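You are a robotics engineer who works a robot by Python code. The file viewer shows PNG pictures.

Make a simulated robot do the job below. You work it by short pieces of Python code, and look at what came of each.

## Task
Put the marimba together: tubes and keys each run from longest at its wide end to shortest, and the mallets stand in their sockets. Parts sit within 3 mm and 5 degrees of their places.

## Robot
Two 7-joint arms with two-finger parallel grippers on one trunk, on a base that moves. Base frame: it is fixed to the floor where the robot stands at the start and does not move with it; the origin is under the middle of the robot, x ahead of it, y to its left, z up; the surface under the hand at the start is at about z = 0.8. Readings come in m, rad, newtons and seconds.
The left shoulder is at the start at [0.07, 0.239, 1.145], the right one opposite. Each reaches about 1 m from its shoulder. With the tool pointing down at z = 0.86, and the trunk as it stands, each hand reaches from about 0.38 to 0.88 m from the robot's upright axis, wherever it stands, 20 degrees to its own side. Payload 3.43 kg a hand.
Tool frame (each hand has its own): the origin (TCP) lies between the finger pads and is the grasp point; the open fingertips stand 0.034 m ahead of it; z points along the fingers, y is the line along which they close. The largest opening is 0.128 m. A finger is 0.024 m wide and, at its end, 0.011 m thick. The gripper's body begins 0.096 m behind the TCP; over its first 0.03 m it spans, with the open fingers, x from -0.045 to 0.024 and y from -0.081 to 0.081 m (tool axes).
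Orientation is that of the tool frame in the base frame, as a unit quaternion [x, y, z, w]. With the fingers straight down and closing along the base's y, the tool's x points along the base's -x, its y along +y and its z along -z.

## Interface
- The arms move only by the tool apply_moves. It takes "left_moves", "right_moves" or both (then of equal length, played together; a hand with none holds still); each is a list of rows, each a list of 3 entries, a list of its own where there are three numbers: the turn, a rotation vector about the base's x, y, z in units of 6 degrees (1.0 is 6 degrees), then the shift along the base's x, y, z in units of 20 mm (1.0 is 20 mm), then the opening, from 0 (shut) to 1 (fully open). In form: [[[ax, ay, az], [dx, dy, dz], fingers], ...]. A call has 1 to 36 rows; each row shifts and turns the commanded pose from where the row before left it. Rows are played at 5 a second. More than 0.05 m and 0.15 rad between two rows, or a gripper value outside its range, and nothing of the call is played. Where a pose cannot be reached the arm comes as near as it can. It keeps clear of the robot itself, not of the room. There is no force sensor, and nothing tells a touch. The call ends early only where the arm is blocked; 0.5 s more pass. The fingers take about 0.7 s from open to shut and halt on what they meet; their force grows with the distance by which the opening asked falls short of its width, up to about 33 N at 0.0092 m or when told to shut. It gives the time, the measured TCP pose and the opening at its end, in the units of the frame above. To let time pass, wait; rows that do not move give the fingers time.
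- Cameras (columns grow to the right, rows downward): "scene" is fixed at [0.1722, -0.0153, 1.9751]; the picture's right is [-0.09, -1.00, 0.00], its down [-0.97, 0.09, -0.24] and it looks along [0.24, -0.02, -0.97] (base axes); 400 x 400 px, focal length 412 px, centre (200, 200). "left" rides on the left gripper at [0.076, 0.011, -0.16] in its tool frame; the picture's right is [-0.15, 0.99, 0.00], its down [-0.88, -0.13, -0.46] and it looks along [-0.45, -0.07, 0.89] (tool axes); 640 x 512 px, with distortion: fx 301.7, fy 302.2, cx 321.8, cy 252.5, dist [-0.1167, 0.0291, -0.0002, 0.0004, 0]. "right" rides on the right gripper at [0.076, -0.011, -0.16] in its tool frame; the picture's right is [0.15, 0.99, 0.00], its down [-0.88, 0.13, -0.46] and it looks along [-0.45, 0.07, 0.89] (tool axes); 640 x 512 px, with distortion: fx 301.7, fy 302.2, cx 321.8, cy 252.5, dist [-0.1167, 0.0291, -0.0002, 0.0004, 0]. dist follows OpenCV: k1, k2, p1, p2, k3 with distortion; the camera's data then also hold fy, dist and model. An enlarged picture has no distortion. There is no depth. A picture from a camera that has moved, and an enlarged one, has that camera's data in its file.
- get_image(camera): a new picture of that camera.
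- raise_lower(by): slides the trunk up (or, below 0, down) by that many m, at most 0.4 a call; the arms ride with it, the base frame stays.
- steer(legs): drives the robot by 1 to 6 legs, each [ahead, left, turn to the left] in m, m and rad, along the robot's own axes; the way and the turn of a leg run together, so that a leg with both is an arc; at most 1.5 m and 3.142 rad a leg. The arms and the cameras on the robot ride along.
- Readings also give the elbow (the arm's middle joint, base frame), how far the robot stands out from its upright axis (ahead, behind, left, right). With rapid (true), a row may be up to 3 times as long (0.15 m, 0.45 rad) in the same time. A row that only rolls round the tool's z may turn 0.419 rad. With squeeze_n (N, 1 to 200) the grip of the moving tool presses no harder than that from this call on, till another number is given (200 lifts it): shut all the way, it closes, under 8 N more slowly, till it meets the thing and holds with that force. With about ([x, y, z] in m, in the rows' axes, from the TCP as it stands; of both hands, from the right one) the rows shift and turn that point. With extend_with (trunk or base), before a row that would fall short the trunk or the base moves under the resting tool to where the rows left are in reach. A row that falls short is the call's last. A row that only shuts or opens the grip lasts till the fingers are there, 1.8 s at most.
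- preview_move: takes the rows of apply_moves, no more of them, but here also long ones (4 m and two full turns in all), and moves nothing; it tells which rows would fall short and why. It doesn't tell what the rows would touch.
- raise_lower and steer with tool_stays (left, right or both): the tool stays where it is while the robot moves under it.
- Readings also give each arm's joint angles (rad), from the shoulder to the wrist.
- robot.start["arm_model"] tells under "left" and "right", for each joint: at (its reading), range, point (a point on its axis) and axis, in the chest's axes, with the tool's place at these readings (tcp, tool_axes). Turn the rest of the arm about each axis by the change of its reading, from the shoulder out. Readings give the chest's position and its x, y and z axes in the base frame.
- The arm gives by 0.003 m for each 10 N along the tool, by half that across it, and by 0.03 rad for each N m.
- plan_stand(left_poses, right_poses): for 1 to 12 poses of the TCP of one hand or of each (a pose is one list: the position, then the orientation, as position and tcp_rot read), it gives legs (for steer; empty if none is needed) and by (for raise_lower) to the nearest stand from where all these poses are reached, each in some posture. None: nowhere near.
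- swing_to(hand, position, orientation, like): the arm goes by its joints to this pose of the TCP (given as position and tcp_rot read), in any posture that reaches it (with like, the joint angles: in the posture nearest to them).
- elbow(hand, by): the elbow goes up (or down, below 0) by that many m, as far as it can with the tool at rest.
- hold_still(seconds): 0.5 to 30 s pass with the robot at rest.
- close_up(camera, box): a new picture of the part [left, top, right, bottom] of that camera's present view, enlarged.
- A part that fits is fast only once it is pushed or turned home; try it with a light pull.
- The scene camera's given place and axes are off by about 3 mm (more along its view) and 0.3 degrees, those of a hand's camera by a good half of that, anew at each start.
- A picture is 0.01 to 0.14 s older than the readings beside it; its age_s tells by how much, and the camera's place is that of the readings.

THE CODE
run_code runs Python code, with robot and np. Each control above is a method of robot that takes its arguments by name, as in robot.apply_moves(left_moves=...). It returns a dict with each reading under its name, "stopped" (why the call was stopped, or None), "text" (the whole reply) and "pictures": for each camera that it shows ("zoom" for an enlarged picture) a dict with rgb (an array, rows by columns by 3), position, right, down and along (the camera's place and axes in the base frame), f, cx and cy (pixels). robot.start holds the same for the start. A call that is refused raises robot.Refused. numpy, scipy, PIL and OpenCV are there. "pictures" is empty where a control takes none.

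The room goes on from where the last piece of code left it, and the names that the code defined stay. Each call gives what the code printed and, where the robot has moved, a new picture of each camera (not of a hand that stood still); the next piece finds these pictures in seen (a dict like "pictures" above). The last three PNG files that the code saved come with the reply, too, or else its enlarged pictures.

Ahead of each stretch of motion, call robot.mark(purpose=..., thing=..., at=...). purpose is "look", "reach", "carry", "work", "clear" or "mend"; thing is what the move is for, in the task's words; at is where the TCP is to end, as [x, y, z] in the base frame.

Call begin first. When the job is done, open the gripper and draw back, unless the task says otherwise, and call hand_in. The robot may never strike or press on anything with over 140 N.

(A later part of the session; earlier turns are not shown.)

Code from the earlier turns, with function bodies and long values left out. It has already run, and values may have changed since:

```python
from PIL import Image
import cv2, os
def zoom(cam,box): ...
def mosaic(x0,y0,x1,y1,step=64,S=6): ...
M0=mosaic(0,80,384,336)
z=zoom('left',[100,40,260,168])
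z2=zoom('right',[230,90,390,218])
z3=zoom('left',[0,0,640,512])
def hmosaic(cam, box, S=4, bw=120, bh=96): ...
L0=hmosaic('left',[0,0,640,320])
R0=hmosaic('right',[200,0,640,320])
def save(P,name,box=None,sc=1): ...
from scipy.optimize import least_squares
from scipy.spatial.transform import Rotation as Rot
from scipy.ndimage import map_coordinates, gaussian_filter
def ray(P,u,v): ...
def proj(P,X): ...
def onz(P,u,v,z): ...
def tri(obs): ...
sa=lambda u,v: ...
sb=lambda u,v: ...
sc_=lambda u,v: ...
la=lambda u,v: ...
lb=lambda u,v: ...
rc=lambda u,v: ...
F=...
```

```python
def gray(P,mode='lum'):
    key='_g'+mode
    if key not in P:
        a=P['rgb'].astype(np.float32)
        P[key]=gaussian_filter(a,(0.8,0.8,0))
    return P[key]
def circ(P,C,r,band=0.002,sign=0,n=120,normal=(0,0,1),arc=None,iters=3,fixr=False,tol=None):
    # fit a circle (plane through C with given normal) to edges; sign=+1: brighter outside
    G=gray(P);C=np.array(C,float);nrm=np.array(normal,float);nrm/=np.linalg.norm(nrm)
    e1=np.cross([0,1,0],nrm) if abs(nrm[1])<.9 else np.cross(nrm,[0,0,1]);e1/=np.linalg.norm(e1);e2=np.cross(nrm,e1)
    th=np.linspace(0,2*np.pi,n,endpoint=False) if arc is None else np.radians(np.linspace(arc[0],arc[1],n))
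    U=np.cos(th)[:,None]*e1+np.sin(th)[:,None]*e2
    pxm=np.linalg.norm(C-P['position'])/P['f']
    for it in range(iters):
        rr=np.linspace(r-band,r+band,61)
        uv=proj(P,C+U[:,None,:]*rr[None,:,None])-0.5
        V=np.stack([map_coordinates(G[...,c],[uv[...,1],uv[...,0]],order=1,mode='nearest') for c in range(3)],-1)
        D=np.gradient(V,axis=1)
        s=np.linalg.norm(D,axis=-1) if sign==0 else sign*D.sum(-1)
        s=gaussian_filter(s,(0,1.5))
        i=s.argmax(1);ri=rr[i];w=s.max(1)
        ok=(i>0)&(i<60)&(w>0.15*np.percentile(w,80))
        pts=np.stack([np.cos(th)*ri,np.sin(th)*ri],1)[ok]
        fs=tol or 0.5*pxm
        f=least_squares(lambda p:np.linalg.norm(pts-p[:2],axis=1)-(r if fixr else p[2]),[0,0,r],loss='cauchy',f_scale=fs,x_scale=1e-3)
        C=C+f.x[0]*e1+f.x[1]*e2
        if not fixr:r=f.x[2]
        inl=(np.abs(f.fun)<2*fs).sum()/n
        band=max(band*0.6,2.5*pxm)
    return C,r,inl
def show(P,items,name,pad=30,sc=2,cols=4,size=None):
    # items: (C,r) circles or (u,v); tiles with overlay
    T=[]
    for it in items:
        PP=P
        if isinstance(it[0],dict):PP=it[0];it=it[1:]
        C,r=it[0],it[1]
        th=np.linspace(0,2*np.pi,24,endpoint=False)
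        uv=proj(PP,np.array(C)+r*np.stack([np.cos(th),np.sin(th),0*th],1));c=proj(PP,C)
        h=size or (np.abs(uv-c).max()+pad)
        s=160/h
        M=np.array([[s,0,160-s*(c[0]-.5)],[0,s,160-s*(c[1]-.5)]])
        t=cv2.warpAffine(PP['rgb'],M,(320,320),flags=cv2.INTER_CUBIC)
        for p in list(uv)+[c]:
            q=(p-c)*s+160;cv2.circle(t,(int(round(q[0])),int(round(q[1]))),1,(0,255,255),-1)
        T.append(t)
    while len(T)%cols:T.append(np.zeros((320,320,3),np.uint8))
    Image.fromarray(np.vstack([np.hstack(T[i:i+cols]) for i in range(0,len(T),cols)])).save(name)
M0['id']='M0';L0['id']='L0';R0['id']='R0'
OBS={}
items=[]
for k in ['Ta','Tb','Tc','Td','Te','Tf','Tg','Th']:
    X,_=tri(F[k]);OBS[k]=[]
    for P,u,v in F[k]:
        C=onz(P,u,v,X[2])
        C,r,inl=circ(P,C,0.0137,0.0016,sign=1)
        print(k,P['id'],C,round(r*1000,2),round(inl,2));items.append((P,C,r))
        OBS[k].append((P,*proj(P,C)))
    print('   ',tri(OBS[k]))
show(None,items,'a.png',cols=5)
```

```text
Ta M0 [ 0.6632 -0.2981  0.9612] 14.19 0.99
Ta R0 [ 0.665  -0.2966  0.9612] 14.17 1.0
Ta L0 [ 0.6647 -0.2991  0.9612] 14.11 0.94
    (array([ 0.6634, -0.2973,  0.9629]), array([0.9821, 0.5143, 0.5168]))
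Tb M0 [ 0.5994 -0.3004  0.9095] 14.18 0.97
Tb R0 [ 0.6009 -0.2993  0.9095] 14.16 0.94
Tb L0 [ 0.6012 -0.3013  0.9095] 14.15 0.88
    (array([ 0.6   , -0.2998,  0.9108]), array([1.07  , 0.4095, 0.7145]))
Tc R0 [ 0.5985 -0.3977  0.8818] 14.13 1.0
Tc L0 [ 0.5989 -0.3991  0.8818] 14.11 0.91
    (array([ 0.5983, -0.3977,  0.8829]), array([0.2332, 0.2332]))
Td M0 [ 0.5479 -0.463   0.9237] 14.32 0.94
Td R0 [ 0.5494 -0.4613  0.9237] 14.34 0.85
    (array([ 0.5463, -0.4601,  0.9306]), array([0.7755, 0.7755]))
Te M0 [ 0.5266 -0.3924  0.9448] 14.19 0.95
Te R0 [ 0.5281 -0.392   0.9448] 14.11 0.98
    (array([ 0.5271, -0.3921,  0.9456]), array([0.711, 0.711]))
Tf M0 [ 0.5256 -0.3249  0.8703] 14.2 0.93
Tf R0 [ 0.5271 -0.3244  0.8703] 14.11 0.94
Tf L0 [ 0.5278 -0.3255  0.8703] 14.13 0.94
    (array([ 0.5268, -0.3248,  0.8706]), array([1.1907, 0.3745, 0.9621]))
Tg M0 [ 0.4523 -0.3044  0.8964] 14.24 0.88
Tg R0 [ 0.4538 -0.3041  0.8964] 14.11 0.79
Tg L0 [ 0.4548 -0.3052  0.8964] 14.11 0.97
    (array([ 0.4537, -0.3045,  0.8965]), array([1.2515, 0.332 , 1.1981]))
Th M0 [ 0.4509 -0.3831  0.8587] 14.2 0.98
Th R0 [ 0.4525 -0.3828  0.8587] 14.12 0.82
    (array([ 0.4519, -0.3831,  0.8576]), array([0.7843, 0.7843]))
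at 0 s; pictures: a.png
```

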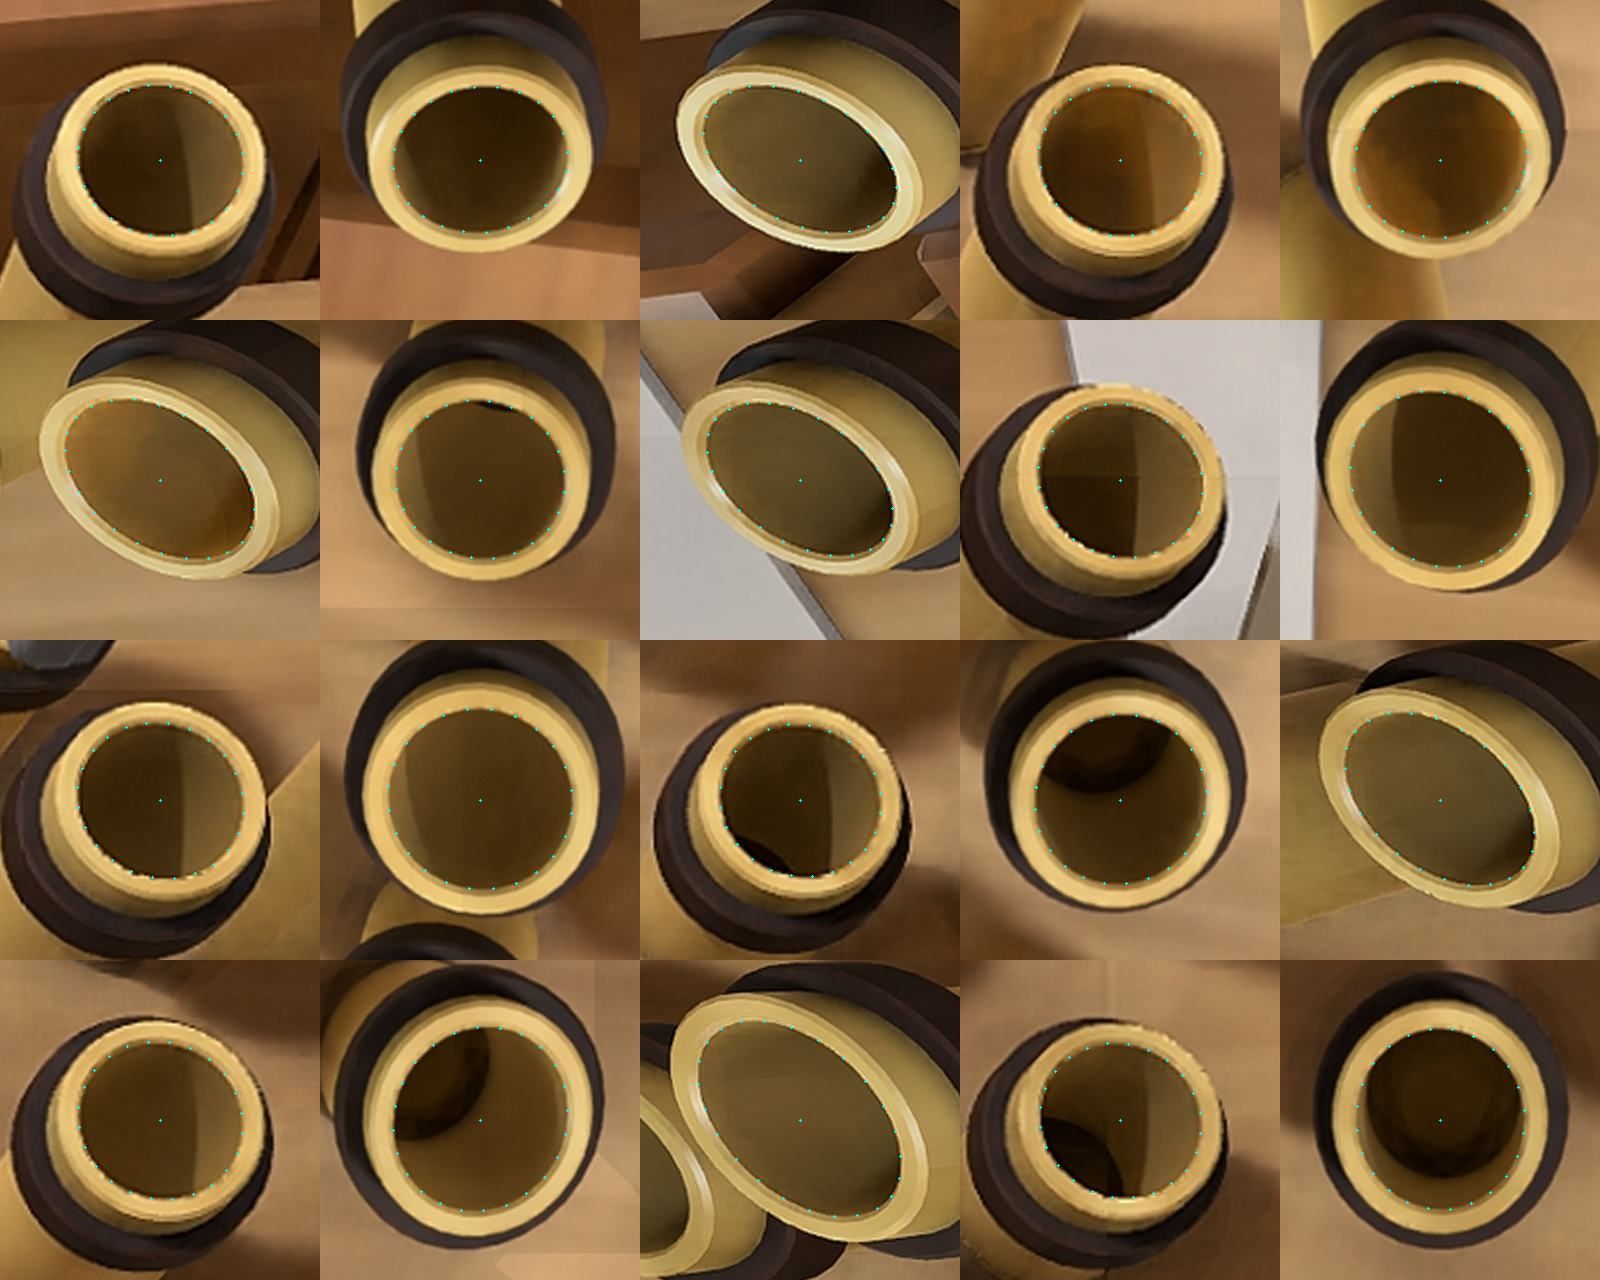

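```python
items=[]
Hs=[sa(197,347),sa(324,338),sa(452,329),sa(579,321),sa(707,312),sa(834,303),sa(961,294),sa(1088,285)]
Hl=[lb(970,777),lb(762,803),lb(558,829),lb(358,854),lb(162,879),la(1369,904),la(1179,928),la(992,951)]
for i in range(8):
    k='H%d'%(i+1);OBS[k]=[]
    for P,u,v in [Hs[i],Hl[i]]+([rc(1362,1157)] if i==7 else []):
        C=onz(P,u,v,0.951)
        C,r,inl=circ(P,C,0.0189,0.0012,sign=0)
        print(k,P['id'],C,round(r*1000,2),round(inl,2));items.append((P,C,r))
        OBS[k].append((P,*proj(P,C)))
show(None,items,'a.png',cols=6)
items=[]
Ks={'A':[(147,293),None],'B':[(290,257),(291,467)],'C':[(421,250),(424,533)],'D':[(562,289),(579,529)],'E':[(719,276),(731,473)],'F':[(839,196),(855,490)],'G':[(1000,175),(997,397)],'H':[(1192,168),(1186,433)]}
ex={'KHf':[la(778,269),rc(1250,558)],'KHn':[rc(1433,188)],'KGf':[la(1056,238),rc(1457,608)],'KFf':[la(1289,182)],'KCf':[lb(525,31)]}
for k,hs in Ks.items():
    for e,h in zip('fn',hs):
        if h is None: continue
        kk='K'+k+e;OBS[kk]=[]
        for P,u,v in [sb(*h)]+ex.get(kk,[]):
            C,r,inl=circ(P,onz(P,u,v,0.814),0.0038,0.0012,sign=1,n=60)
            print(kk,P['id'],C,round(r*1000,2),round(inl,2));items.append((P,C,r))
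            OBS[kk].append((P,*proj(P,C)))
show(None,items,'b.png',cols=6,pad=10)
items=[]
for kk,z,r0,ob in [('R2f',.824,.0033,F['R2f']),('R1f',.824,.0033,F['R1f']),('R2n',.824,.0033,[sc_(412,1166)]),('R1n',.824,.0033,[sc_(316,1183)]),('Sn',.912,.0048,F['Sn']),('Sf',.912,.0048,[sa(1238,246)])]:
    OBS[kk]=[]
    for P,u,v in ob:
        C,r,inl=circ(P,onz(P,u,v,z),r0,0.0012,sign=1,n=60)
        print(kk,P['id'],C,round(r*1000,2),round(inl,2));items.append((P,C,r))
        OBS[kk].append((P,*proj(P,C)))
show(None,items,'c.png',cols=5,pad=20)
```

```text
H1 M0 [0.5838 0.3446 0.951 ] 18.9 0.98
H1 L0 [0.5841 0.3419 0.951 ] 18.65 0.98
H2 M0 [0.5827 0.2886 0.951 ] 18.95 0.99
H2 L0 [0.5831 0.286  0.951 ] 18.83 0.97
H3 M0 [0.5815 0.2327 0.951 ] 18.95 0.94
H3 L0 [0.582  0.2302 0.951 ] 18.96 0.87
H4 M0 [0.5804 0.1766 0.951 ] 18.94 1.0
H4 L0 [0.5809 0.1743 0.951 ] 19.0 0.99
H5 M0 [0.5793 0.1206 0.951 ] 18.85 0.88
H5 L0 [0.5802 0.1184 0.951 ] 18.79 0.92
H6 M0 [0.5781 0.0645 0.951 ] 18.82 0.83
H6 L0 [0.5791 0.0624 0.951 ] 18.75 0.93
H7 M0 [0.577  0.0084 0.951 ] 18.8 0.97
H7 L0 [0.578  0.0064 0.951 ] 18.75 0.97
H8 M0 [ 0.5759 -0.0477  0.951 ] 18.76 0.99
H8 L0 [ 0.577  -0.0497  0.951 ] 18.7 0.98
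H8 R0 [ 0.5769 -0.0459  0.951 ] 18.91 0.97
KAf M0 [0.365  0.3941 0.814 ] 3.83 1.0
KBf M0 [0.3762 0.3266 0.814 ] 3.87 1.0
KBn M0 [0.2777 0.3282 0.814 ] 3.8 1.0
KCf M0 [0.3738 0.2648 0.814 ] 3.88 1.0
KCf L0 [0.3741 0.2621 0.814 ] 3.8 1.0
KCn M0 [0.2422 0.2676 0.814 ] 3.79 1.0
KDf M0 [0.3488 0.1991 0.814 ] 3.77 1.0
KDn M0 [0.2371 0.1963 0.814 ] 3.83 1.0
KEf M0 [0.3479 0.125  0.814 ] 3.77 1.0
KEn M0 [0.2561 0.1251 0.814 ] 3.81 1.0
KFf M0 [0.3812 0.0661 0.814 ] 3.84 1.0
KFf L0 [0.3819 0.0633 0.814 ] 3.84 1.0
KFn M0 [0.2429 0.0684 0.814 ] 3.82 1.0
KGf M0 [ 0.3842 -0.0113  0.814 ] 3.83 0.92
KGf L0 [ 0.3849 -0.014   0.814 ] 3.8 0.93
KGf R0 [ 0.3848 -0.0098  0.814 ] 3.71 1.0
KGn M0 [ 0.2796 -0.0004  0.814 ] 3.79 0.95
KHf M0 [ 0.3788 -0.1032  0.814 ] 3.85 0.98
KHf L0 [ 0.3799 -0.1061  0.814 ] 3.83 1.0
KHf R0 [ 0.3796 -0.1018  0.814 ] 3.7 1.0
KHn M0 [ 0.2548 -0.087   0.814 ] 3.8 1.0
KHn R0 [ 0.2554 -0.0858  0.814 ] 3.76 1.0
R2f M0 [ 0.6856 -0.2081  0.824 ] 3.41 1.0
R2f L0 [ 0.6867 -0.2079  0.824 ] 3.42 1.0
R2f R0 [ 0.687  -0.2076  0.824 ] 3.43 1.0
R1f M0 [ 0.6823 -0.1627  0.824 ] 3.44 1.0
R1f R0 [ 0.6837 -0.1623  0.824 ] 3.39 1.0
R2n M0 [ 0.2047 -0.208   0.824 ] 3.49 1.0
R1n M0 [ 0.2015 -0.1629  0.824 ] 3.5 1.0
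Sn M0 [ 0.5439 -0.1183  0.912 ] 4.79 1.0
Sn R0 [ 0.5452 -0.1175  0.912 ] 4.68 1.0
Sf M0 [ 0.604  -0.1197  0.912 ] 4.78 1.0
at 0 s; pictures: a.png, b.png, c.png
```

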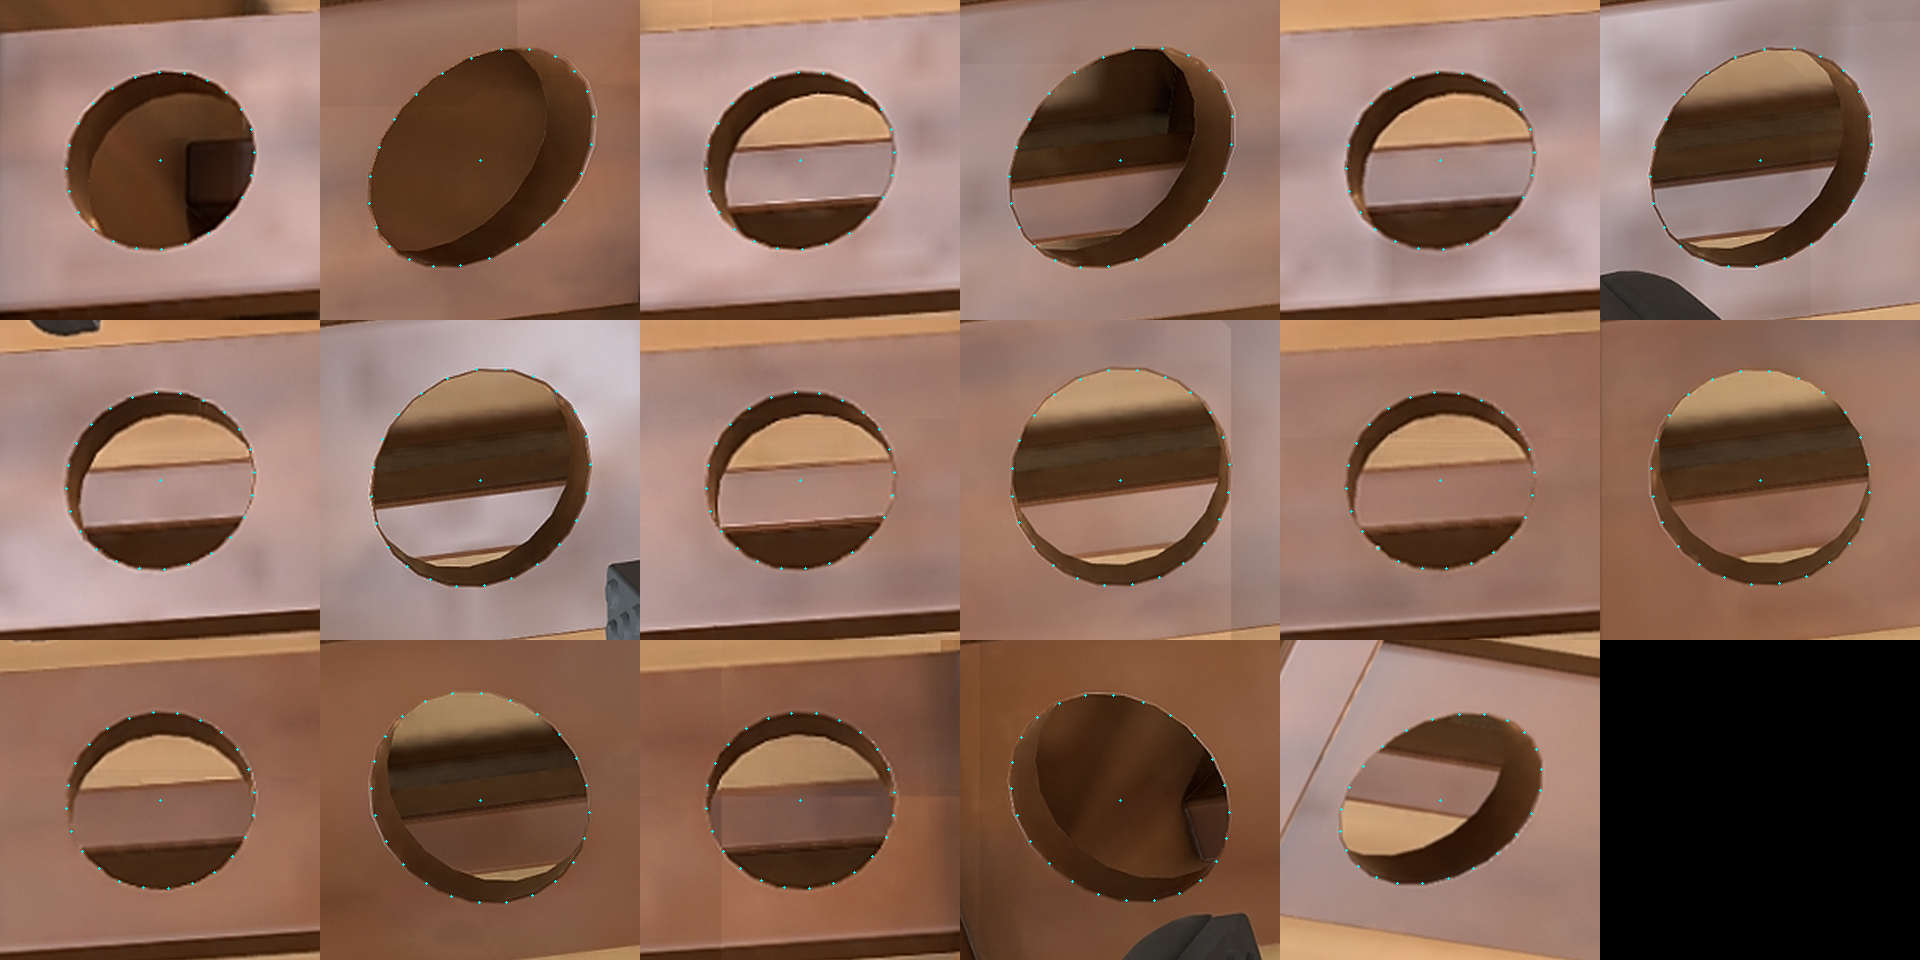

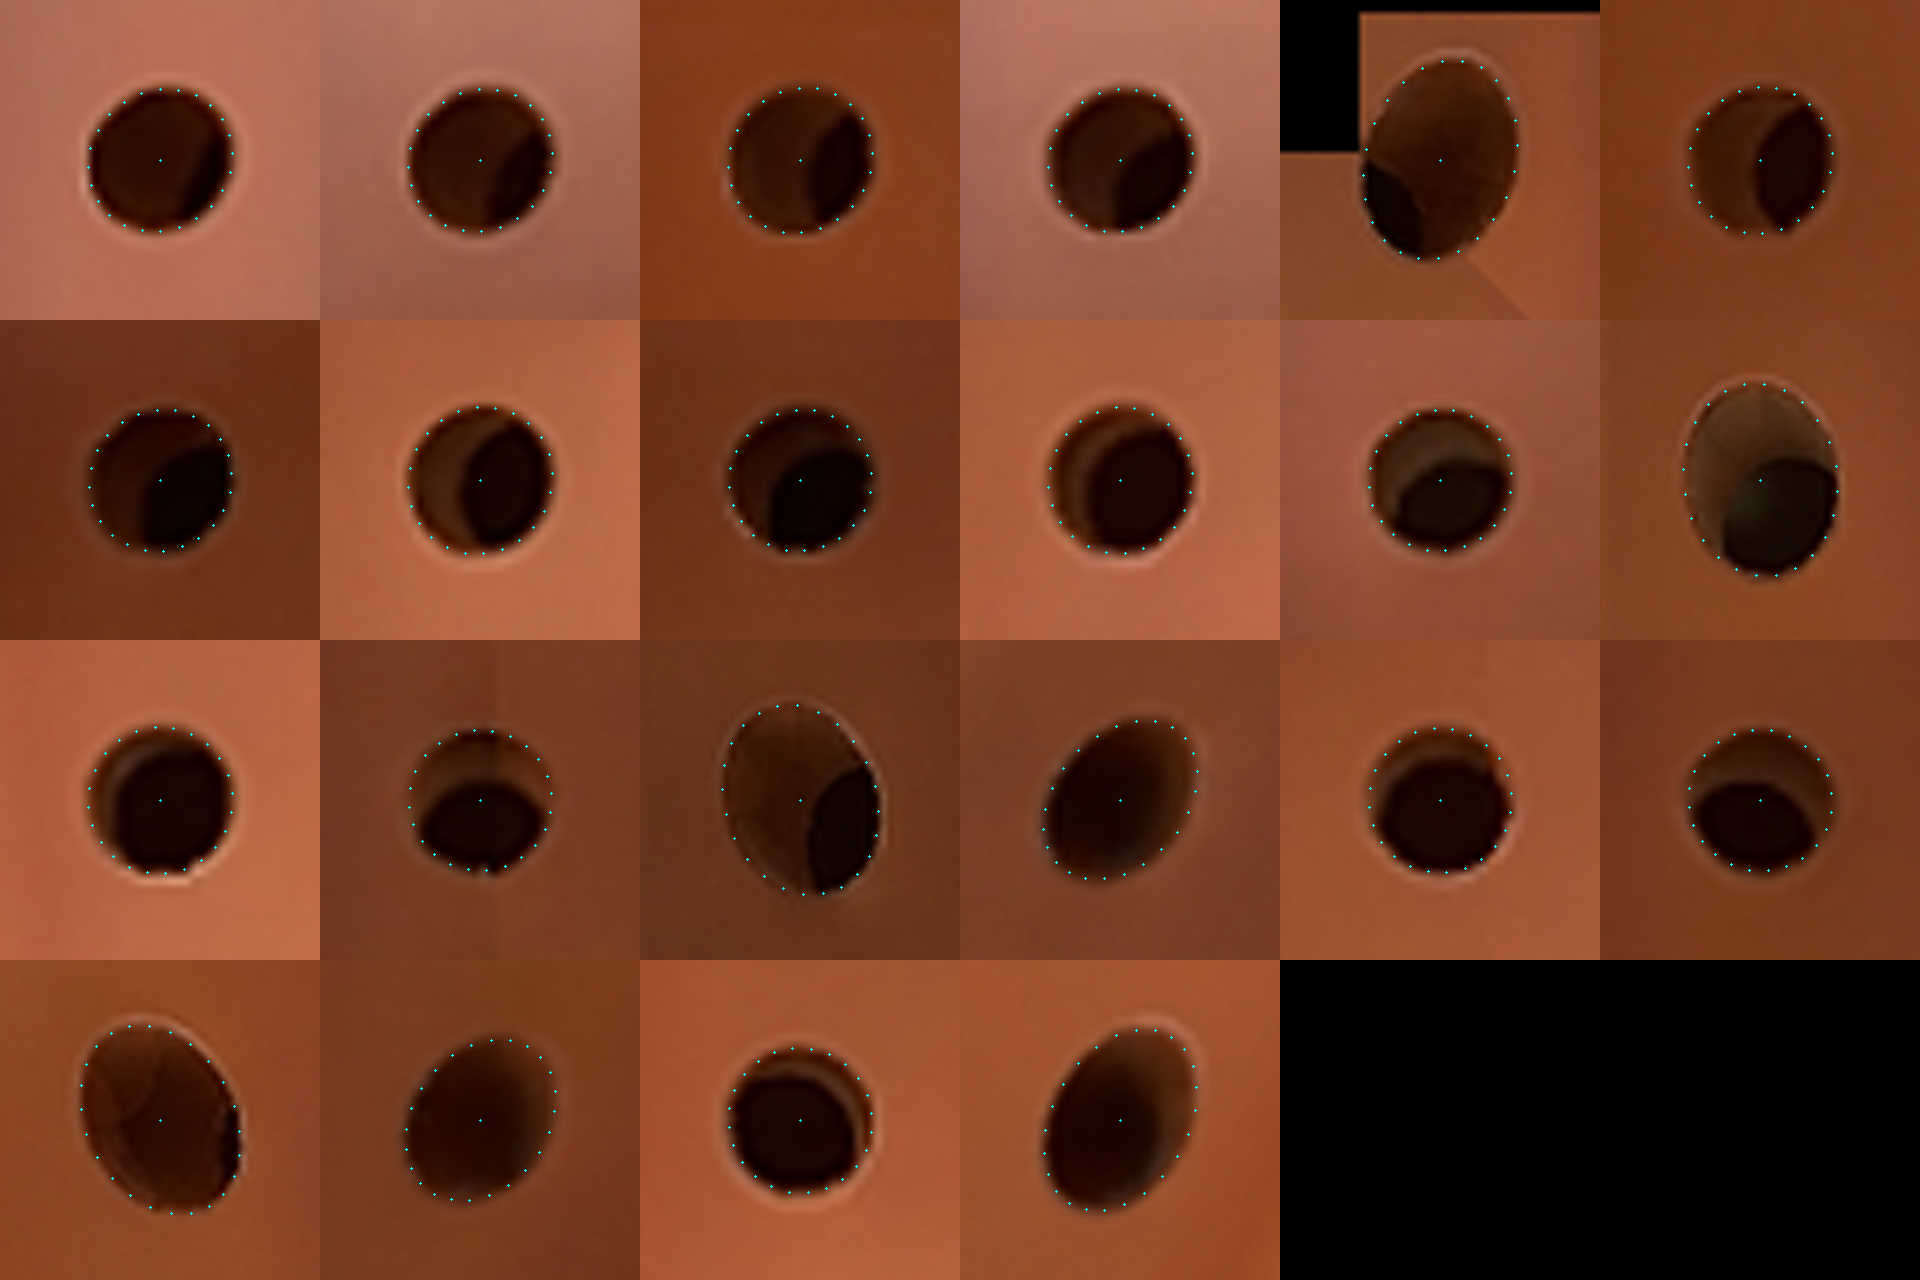

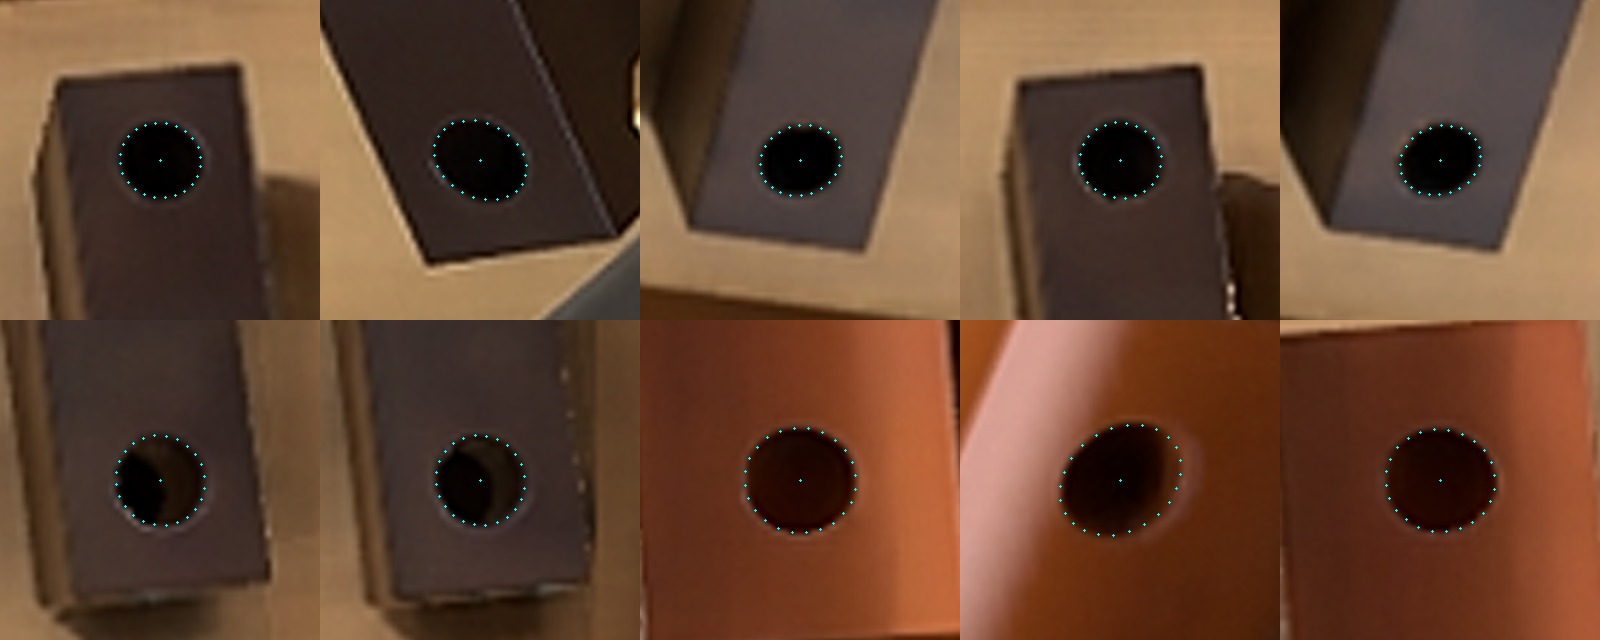

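```python
def crops(lst,name,h=40,cols=4,T=400):
    out=[]
    for P,u,v in lst:
        s=T/2/h
        M=np.array([[s,0,T/2-s*(u-.5)],[0,s,T/2-s*(v-.5)]])
        t=cv2.warpAffine(P['rgb'],M,(T,T),flags=cv2.INTER_CUBIC)
        cv2.drawMarker(t,(T//2,T//2),(0,255,255),cv2.MARKER_CROSS,8,1)
        out.append(t)
    while len(out)%cols:out.append(np.zeros((T,T,3),np.uint8))
    Image.fromarray(np.vstack([np.hstack(out[i:i+cols]) for i in range(0,len(out),cols)])).save(name)
crops(F['PWn']+[lb(1145,1039)]+F['PNn']+F['PNf'],'a.png',h=40)
crops(F['R2p1']+F['R2p4']+F['R2p8'],'b.png',h=40)
save(L0,'c.png',[250,1020,720,1400],3)
```

```text
at 0 s; pictures: a.png, b.png, c.png
```

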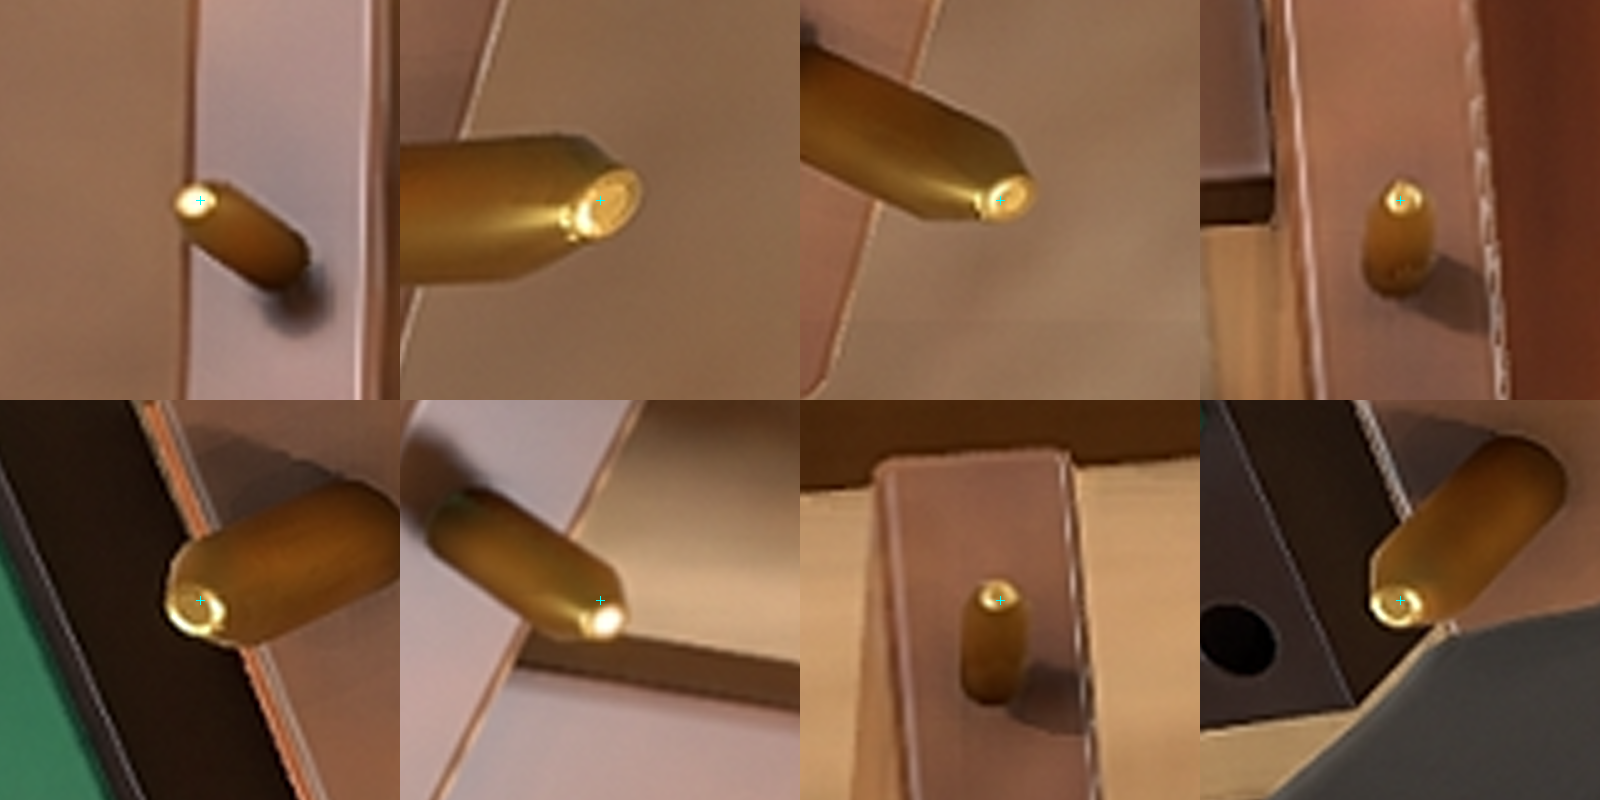

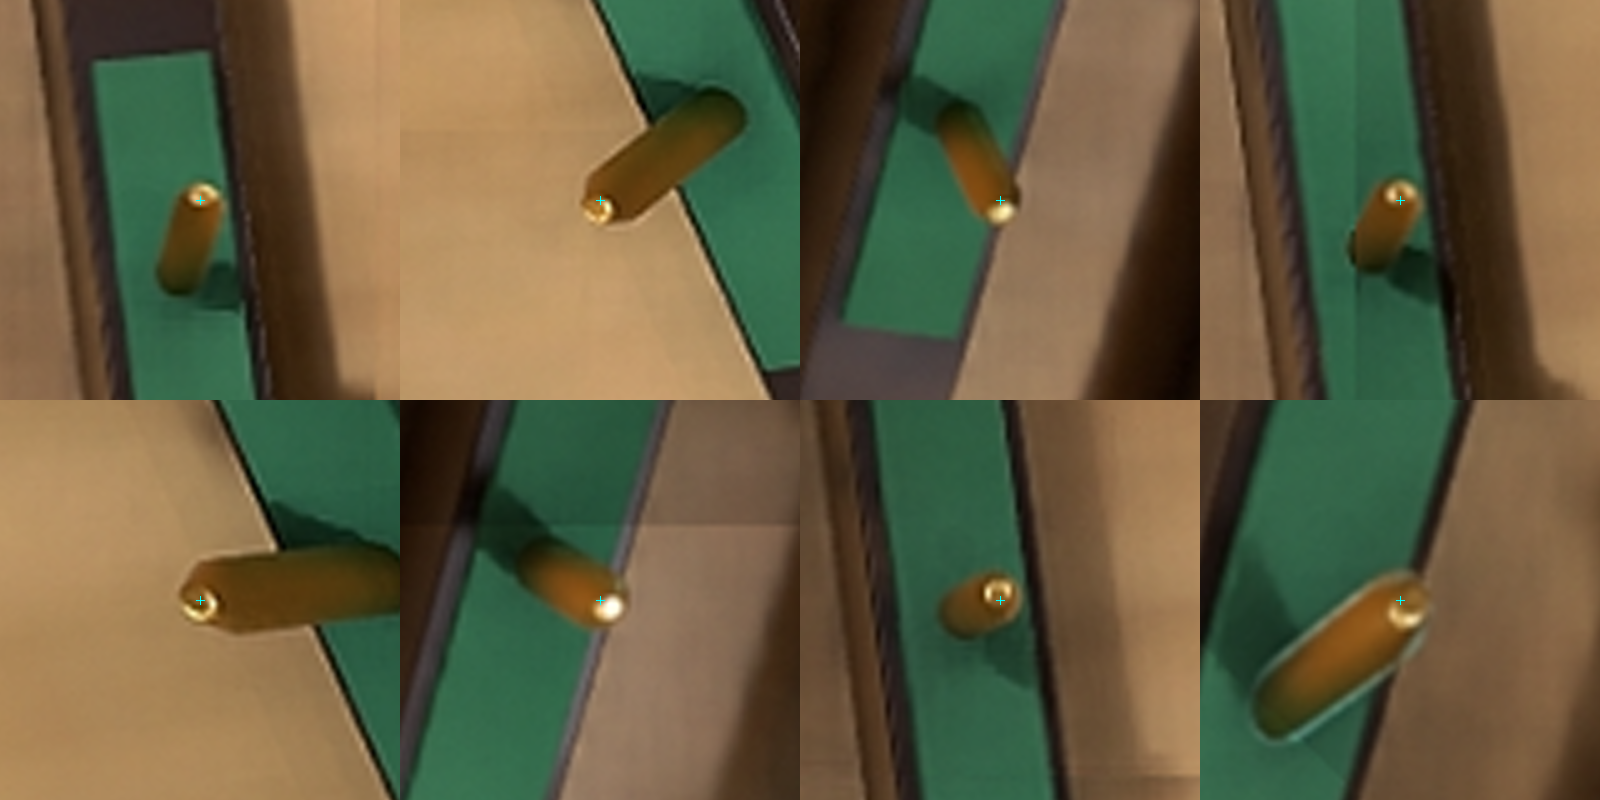

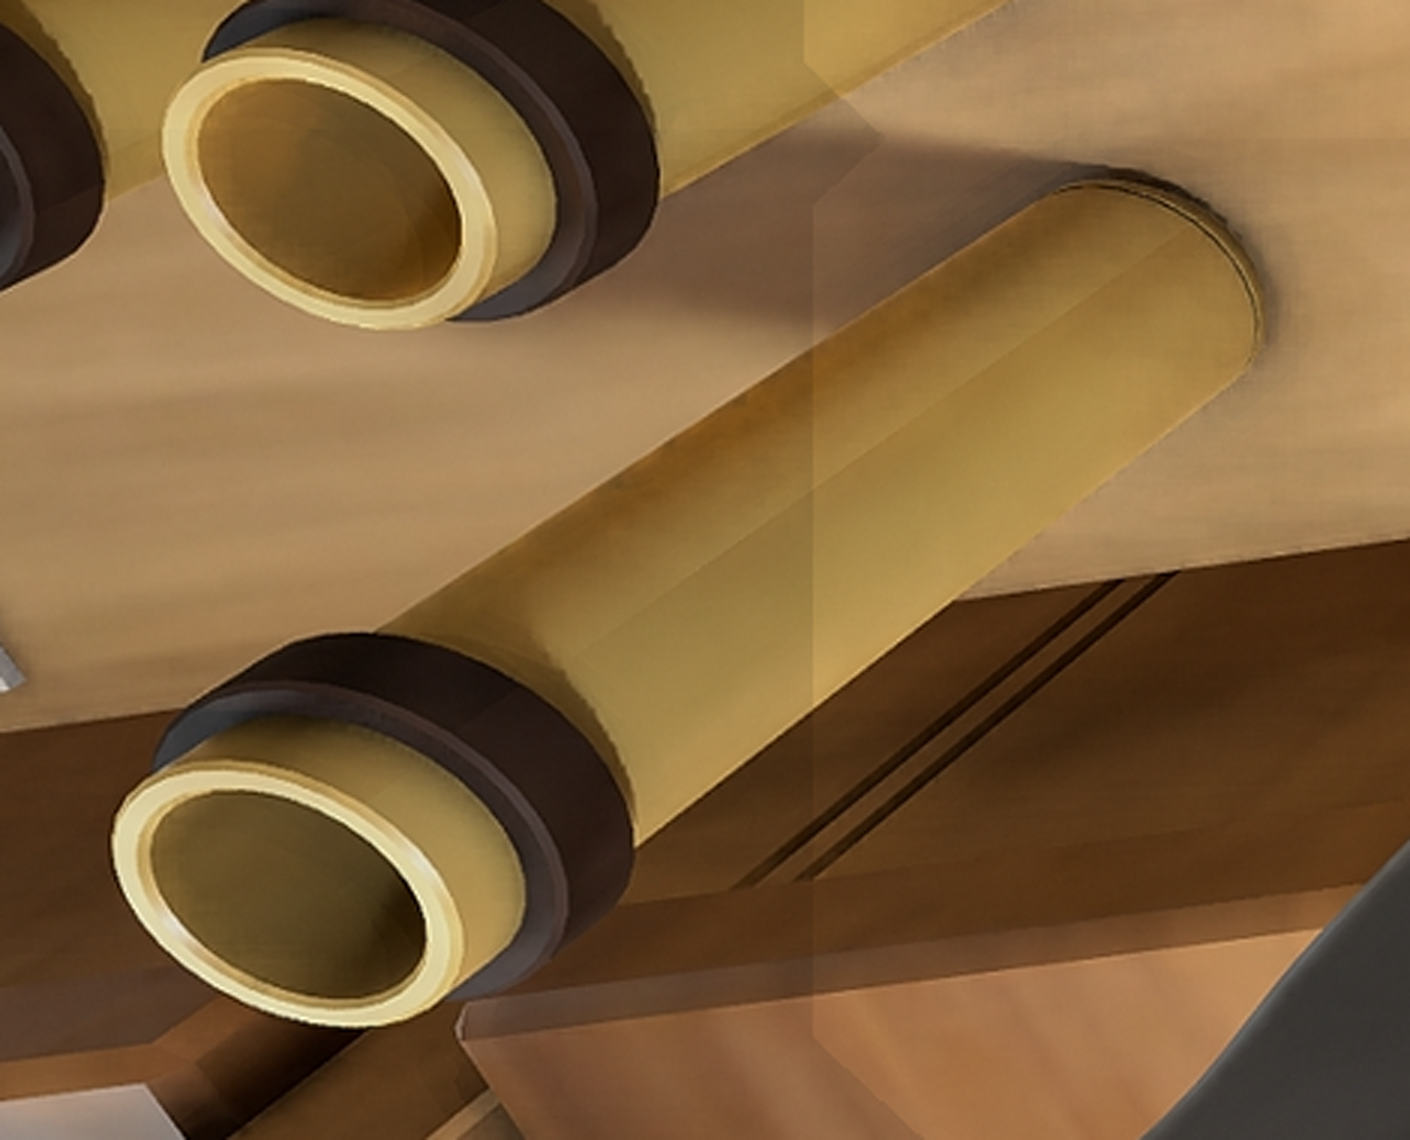

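```python
def adj(o,du,dv,s=5): return (o[0],o[1]+du/s,o[2]+dv/s)
OBS['PWn']=[adj(F['PWn'][0],-2,1),adj(F['PWn'][1],9,1)]
OBS['PWf']=[adj(lb(1145,1039),9,-3)]
OBS['PNn']=[adj(F['PNn'][0],3,-2),adj(F['PNn'][1],-5,8),adj(F['PNn'][2],4,19)]
OBS['PNf']=[adj(F['PNf'][0],-3,-4),adj(F['PNf'][1],-4,6)]
OBS['R2p1']=[adj(F['R2p1'][0],3,-5),adj(F['R2p1'][1],-3,10),adj(F['R2p1'][2],1,10)]
OBS['R2p4']=[adj(F['R2p4'][0],1,-7),adj(F['R2p4'][1],-2,3),adj(F['R2p4'][2],8,6)]
OBS['R2p8']=[adj(F['R2p8'][0],-2,-7),adj(F['R2p8'][1],7,10)]
M0['cam']='scene';L0['cam']='left';R0['cam']='right'
def Rc(P):
    R=np.stack([P['right'],P['down'],P['along']],1);u,_,vt=np.linalg.svd(R);return u@vt
CAL={'scene':np.zeros(6),'left':np.zeros(6),'right':np.zeros(6)}
PN={}
def cor(P,cal=None,pn=None):
    d=(CAL[P['cam']] if cal is None else cal).copy()
    if pn is None: pn=PN.get(P.get('id'),np.zeros(6))
    d=d+pn
    R=Rc(P);R2=R@Rot.from_rotvec(d[3:]).as_matrix()
    Q=dict(P);Q.update(position=np.array(P['position'])+R@d[:3],right=R2[:,0],down=R2[:,1],along=R2[:,2])
    return Q
def zgroup(k):
    if k[0]=='H':return 'rack'
    if k[0]=='K':return 'key'
    if k in('R1f','R1n','R2f','R2n'):return 'rail'
    if k[0]=='R' and k[2]=='p':return 'railpin'
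    if k[0]=='P':return 'pin'
    if k[0]=='S':return 'sock'
    if k[0]=='Q':return 'qpin'
    if k[0]=='U':return 'utube'
    return None
Z0={'rack':.951,'key':.814,'rail':.824,'railpin':.844,'pin':.98,'sock':.912,'qpin':1.0,'utube':.972}
XYZ={};ZG={}
EXTRA=[]
def BA(verbose=True,sp=0.0002,sr=0.0005):
    global XYZ,ZG
    keys=[k for k in OBS if len(OBS[k])>0 and (zgroup(k) or len(OBS[k])>1)]
    groups=sorted({zgroup(k) for k in keys if zgroup(k)})
    pics={o[0]['id']:o[0] for k in keys for o in OBS[k]}
    hp=[i for i in pics if pics[i]['cam']!='scene']
    x0=[];ix={}
    for c in CAL: ix[c]=len(x0);x0+=list(CAL[c])
    for i in hp: ix['n'+i]=len(x0);x0+=list(PN.get(i,np.zeros(6)))
    for g in groups: ix['z'+g]=len(x0);x0.append(ZG.get(g,Z0[g]))
    for k in keys:
        g=zgroup(k);ix['x'+k]=len(x0)
        X=XYZ[k] if k in XYZ else (onz(*OBS[k][0][:3],Z0[g]) if g else tri([o[:3] for o in OBS[k]])[0])
        x0+=list(X[:2] if g else X)
    def pt(x,k):
        g=zgroup(k);i=ix['x'+k]
        return np.array([x[i],x[i+1],x[ix['z'+g]]]) if g else x[i:i+3]
    byp={i:[(k,o) for k in keys for o in OBS[k] if o[0]['id']==i] for i in pics}
    def res(x,det=False):
        r=[];D=[]
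        for c in CAL:
            s=np.array([.002,.002,.004,.0035,.0035,.0035]) if c=='scene' else np.array([.0012]*3+[.002]*3)
            r+=list(x[ix[c]:ix[c]+6]/s)
        for i in hp: r+=list(x[ix['n'+i]:ix['n'+i]+6]/np.array([sp]*3+[sr]*3))
        pts={k:pt(x,k) for k in keys}
        for i,P in pics.items():
            Q=cor({kk:P[kk] for kk in('position','right','down','along','f','cx','cy','cam')},x[ix[P['cam']]:ix[P['cam']]+6],x[ix['n'+i]:ix['n'+i]+6] if i in hp else np.zeros(6))
            X=np.array([pts[k] for k,o in byp[i]]);uv=np.array([o[1:3] for k,o in byp[i]])
            dist=np.linalg.norm(X-Q['position'],axis=1)
            e=(proj(Q,X)-uv)*(dist/P['f'])[:,None]
            r+=list((e/0.00015).ravel())
            if det:D+=[(i,k,ee*1000) for (k,o),ee in zip(byp[i],e)]
        cal={c:x[ix[c]:ix[c]+6] for c in CAL}
        for fn in EXTRA: r+=list(fn(cal,pts))
        return D if det else np.array(r)
    f=least_squares(res,np.array(x0),x_scale=1e-3,loss='soft_l1',f_scale=2.5)
    x=f.x
    for c in CAL:CAL[c]=x[ix[c]:ix[c]+6].copy()
    for i in hp:PN[i]=x[ix['n'+i]:ix['n'+i]+6].copy()
    XYZ.update({k:pt(x,k).copy() for k in keys});ZG.update({g:x[ix['z'+g]] for g in groups})
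    cov=np.linalg.pinv(f.jac.T@f.jac);sd=np.sqrt(np.diag(cov))
    D=res(x,True)
    if verbose:
        print('rms mm',np.sqrt(np.mean([d[2]**2 for d in D])).round(3),[(d[0],d[1],d[2].round(2)) for d in D if np.abs(d[2]).max()>.35])
        for c in CAL:print(c,(CAL[c]*1000).round(2),'sd',(sd[ix[c]:ix[c]+6]*1000).round(2))
        print({g:(round(ZG[g],4),round(sd[ix['z'+g]]*1000,2)) for g in groups})
    return {k:sd[ix['x'+k]:ix['x'+k]+2] for k in keys}
sd=BA()
for k in XYZ:print(k,XYZ[k],(sd[k]*1000).round(1))
```

```text
rms mm 0.04 []
scene [ 1.83 -1.3   2.43 -0.39 -1.07 -0.89] sd [1.23 1.15 2.27 0.98 1.05 1.26]
left [ 0.92 -0.79 -1.22 -0.98 -0.13  1.46] sd [1.12 0.89 0.96 0.99 0.92 1.25]
right [-0.48  0.24  0.78  2.05  0.04  0.8 ] sd [1.11 0.9  0.93 0.92 1.2  1.26]
{'key': (np.float64(0.8165), np.float64(1.98)), 'pin': (np.float64(0.9814), np.float64(1.5)), 'rack': (np.float64(0.9523), np.float64(1.58)), 'rail': (np.float64(0.8229), np.float64(1.96)), 'railpin': (np.float64(0.8445), np.float64(1.87)), 'sock': (np.float64(0.9124), np.float64(1.71))}
Ta [ 0.6632 -0.2977  0.9623] [1.2 1.1]
Tb [ 0.5998 -0.3001  0.9102] [1.1 1.1]
Tc [ 0.5975 -0.3981  0.8824] [1.2 1.3]
Td [ 0.5474 -0.4608  0.9279] [1.2 1.5]
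Te [ 0.5278 -0.3924  0.9441] [1.1 1.3]
Tf [ 0.5266 -0.325   0.8702] [1.1 1.1]
Tg [ 0.4534 -0.3046  0.8962] [1.  1.1]
Th [ 0.4521 -0.3831  0.8583] [1.  1.3]
H1 [0.5836 0.3428 0.9523] [1.2 1.8]
H2 [0.5825 0.2869 0.9523] [1.2 1.6]
H3 [0.5813 0.2312 0.9523] [1.2 1.5]
H4 [0.5802 0.1753 0.9523] [1.1 1.3]
H5 [0.5793 0.1195 0.9523] [1.1 1.2]
H6 [0.5781 0.0636 0.9523] [1.1 1.1]
H7 [0.577  0.0077 0.9523] [1.1 1. ]
H8 [ 0.5759 -0.0483  0.9523] [1.1 1. ]
KAf [0.3652 0.3918 0.8165] [1.2 2. ]
KBf [0.3764 0.3245 0.8165] [1.1 1.8]
KBn [0.2783 0.326  0.8165] [1.2 1.8]
KCf [0.3741 0.2629 0.8165] [1.1 1.6]
KCn [0.243  0.2656 0.8165] [1.2 1.6]
KDf [0.3492 0.1975 0.8165] [1.1 1.4]
KDn [0.2379 0.1946 0.8165] [1.2 1.4]
KEf [0.3484 0.1236 0.8165] [1.1 1.3]
KEn [0.2569 0.1237 0.8165] [1.1 1.3]
KFf [0.3816 0.065  0.8165] [1.  1.1]
KFn [0.2439 0.0672 0.8165] [1.1 1.2]
KGf [ 0.3846 -0.0121  0.8165] [1. 1.]
KGn [ 0.2804 -0.0014  0.8165] [1.1 1.1]
KHf [ 0.3794 -0.1037  0.8165] [1. 1.]
KHn [ 0.2558 -0.0875  0.8165] [1.1 1. ]
R2f [ 0.6866 -0.2082  0.8229] [1.3 1.1]
R1f [ 0.6833 -0.1629  0.8229] [1.3 1. ]
R2n [ 0.2063 -0.2088  0.8229] [1.2 1. ]
R1n [ 0.203  -0.1638  0.8229] [1.2 1. ]
Sn [ 0.5446 -0.1188  0.9124] [1.  0.9]
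Sf [ 0.6044 -0.1201  0.9124] [1.1 1. ]
PWn [0.5129 0.388  0.9814] [1.2 1.9]
PWf [0.6556 0.3851 0.9814] [1.4 1.9]
PNn [ 0.5317 -0.0913  0.9814] [1.  0.9]
PNf [ 0.6181 -0.0931  0.9814] [1.1 1. ]
R2p1 [ 0.6425 -0.2083  0.8445] [1.2 1. ]
R2p4 [ 0.4744 -0.2086  0.8445] [1. 1.]
R2p8 [ 0.2503 -0.2088  0.8445] [1.1 1. ]
at 0 s; pictures: none, as the robot has not moved
```

```python
Lc=cor(L0);Rr=cor(R0);Mc=cor(M0)
def overlay(P,curves,name,box,sc=2):
    im=cv2.resize(P['rgb'][box[1]:box[3],box[0]:box[2]],None,fx=sc,fy=sc,interpolation=cv2.INTER_CUBIC)
    for c in curves:
        for p in proj(P,np.array(c)).reshape(-1,3-1):
            q=(p-box[:2])*sc
            if np.abs(q).max()<1e5: cv2.circle(im,(int(round(q[0]-.5)),int(round(q[1]-.5))),1,(0,255,255),-1)
    Image.fromarray(im).save(name)
def ring(C,r,n=40):
    th=np.linspace(0,2*np.pi,n,endpoint=False);return np.array(C)+r*np.stack([np.cos(th),np.sin(th),0*th],1)
def seg(a,b,n=30): return np.linspace(a,b,n)
T=XYZ['Ta'];ez=np.array([0,0,1.])
overlay(Lc,[ring(T-ez*.001,.018),ring(T-ez*.012,.018),ring(T-ez*.013,.0225),ring(T-ez*.024,.0225),ring([T[0],T[1],.8015],.018)],'a.png',[250,1020,720,1400],3)
# frame top, table
print('end board top corner',tri([(Mc,162,650),(Lc,2718,348)]))
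print('narrow board corners',tri([(Mc,1320,506),(Lc,716,758),(Rr,1326,990)]),tri([(Mc,1281,510),(Lc,773,750),(Rr,1370,995)]))
print('key H corners top',[onz(Mc,u+150,v+700,ZG['key']) for u,v in[(1157,64),(1235,67),(1225,545),(1144,543)]])
print('rail',[onz(Mc,u+1200,v+50,ZG['rail']) for u,v in[(179,197),(211,196),(335,1200),(300,1203)]])
print('mallet heads',tri([(Mc,1712,795),(Rr,807,533),(Lc,299,427)]),tri([(Mc,2008,775),(Rr,456,463)]))
print('mallet ends',onz(Mc,1766,1227,.805),onz(Mc,2007,1208,.805))
print('block',[onz(Mc,u+100,v+100,ZG['sock']) for u,v in[(1266,215),(1282,399),(1222,402)]])
save(L0,'b.png',[900,950,1200,1250],4);save(L0,'c.png',[1750,850,2050,1150],4)
```

```text
end board top corner (array([0.4921, 0.3953, 0.9648]), array([0.4893, 0.4893]))
narrow board corners (array([ 0.5109, -0.0991,  0.9634]), array([0.6527, 0.8457, 0.2733])) (array([ 0.5108, -0.0829,  0.9633]), array([0.4341, 0.3038, 0.1912]))
key H corners top [array([ 0.4314, -0.0918,  0.8165]), array([ 0.4265, -0.1289,  0.8165]), array([ 0.2037, -0.0996,  0.8165]), array([ 0.208 , -0.0628,  0.8165])]
rail [array([ 0.6922, -0.1549,  0.8229]), array([ 0.6912, -0.171 ,  0.8229]), array([ 0.1946, -0.1715,  0.8229]), array([ 0.1947, -0.1555,  0.8229])]
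mallet heads (array([ 0.3975, -0.2833,  0.8163]), array([0.8688, 0.463 , 0.5621])) (array([ 0.3941, -0.4251,  0.8197]), array([0.3505, 0.3505]))
mallet ends [ 0.1954 -0.2818  0.805 ] [ 0.1936 -0.3945  0.805 ]
block [array([ 0.6187, -0.1345,  0.9124]), array([ 0.5292, -0.132 ,  0.9124]), array([ 0.5303, -0.1049,  0.9124])]
at 0 s; pictures: a.png, b.png, c.png
```

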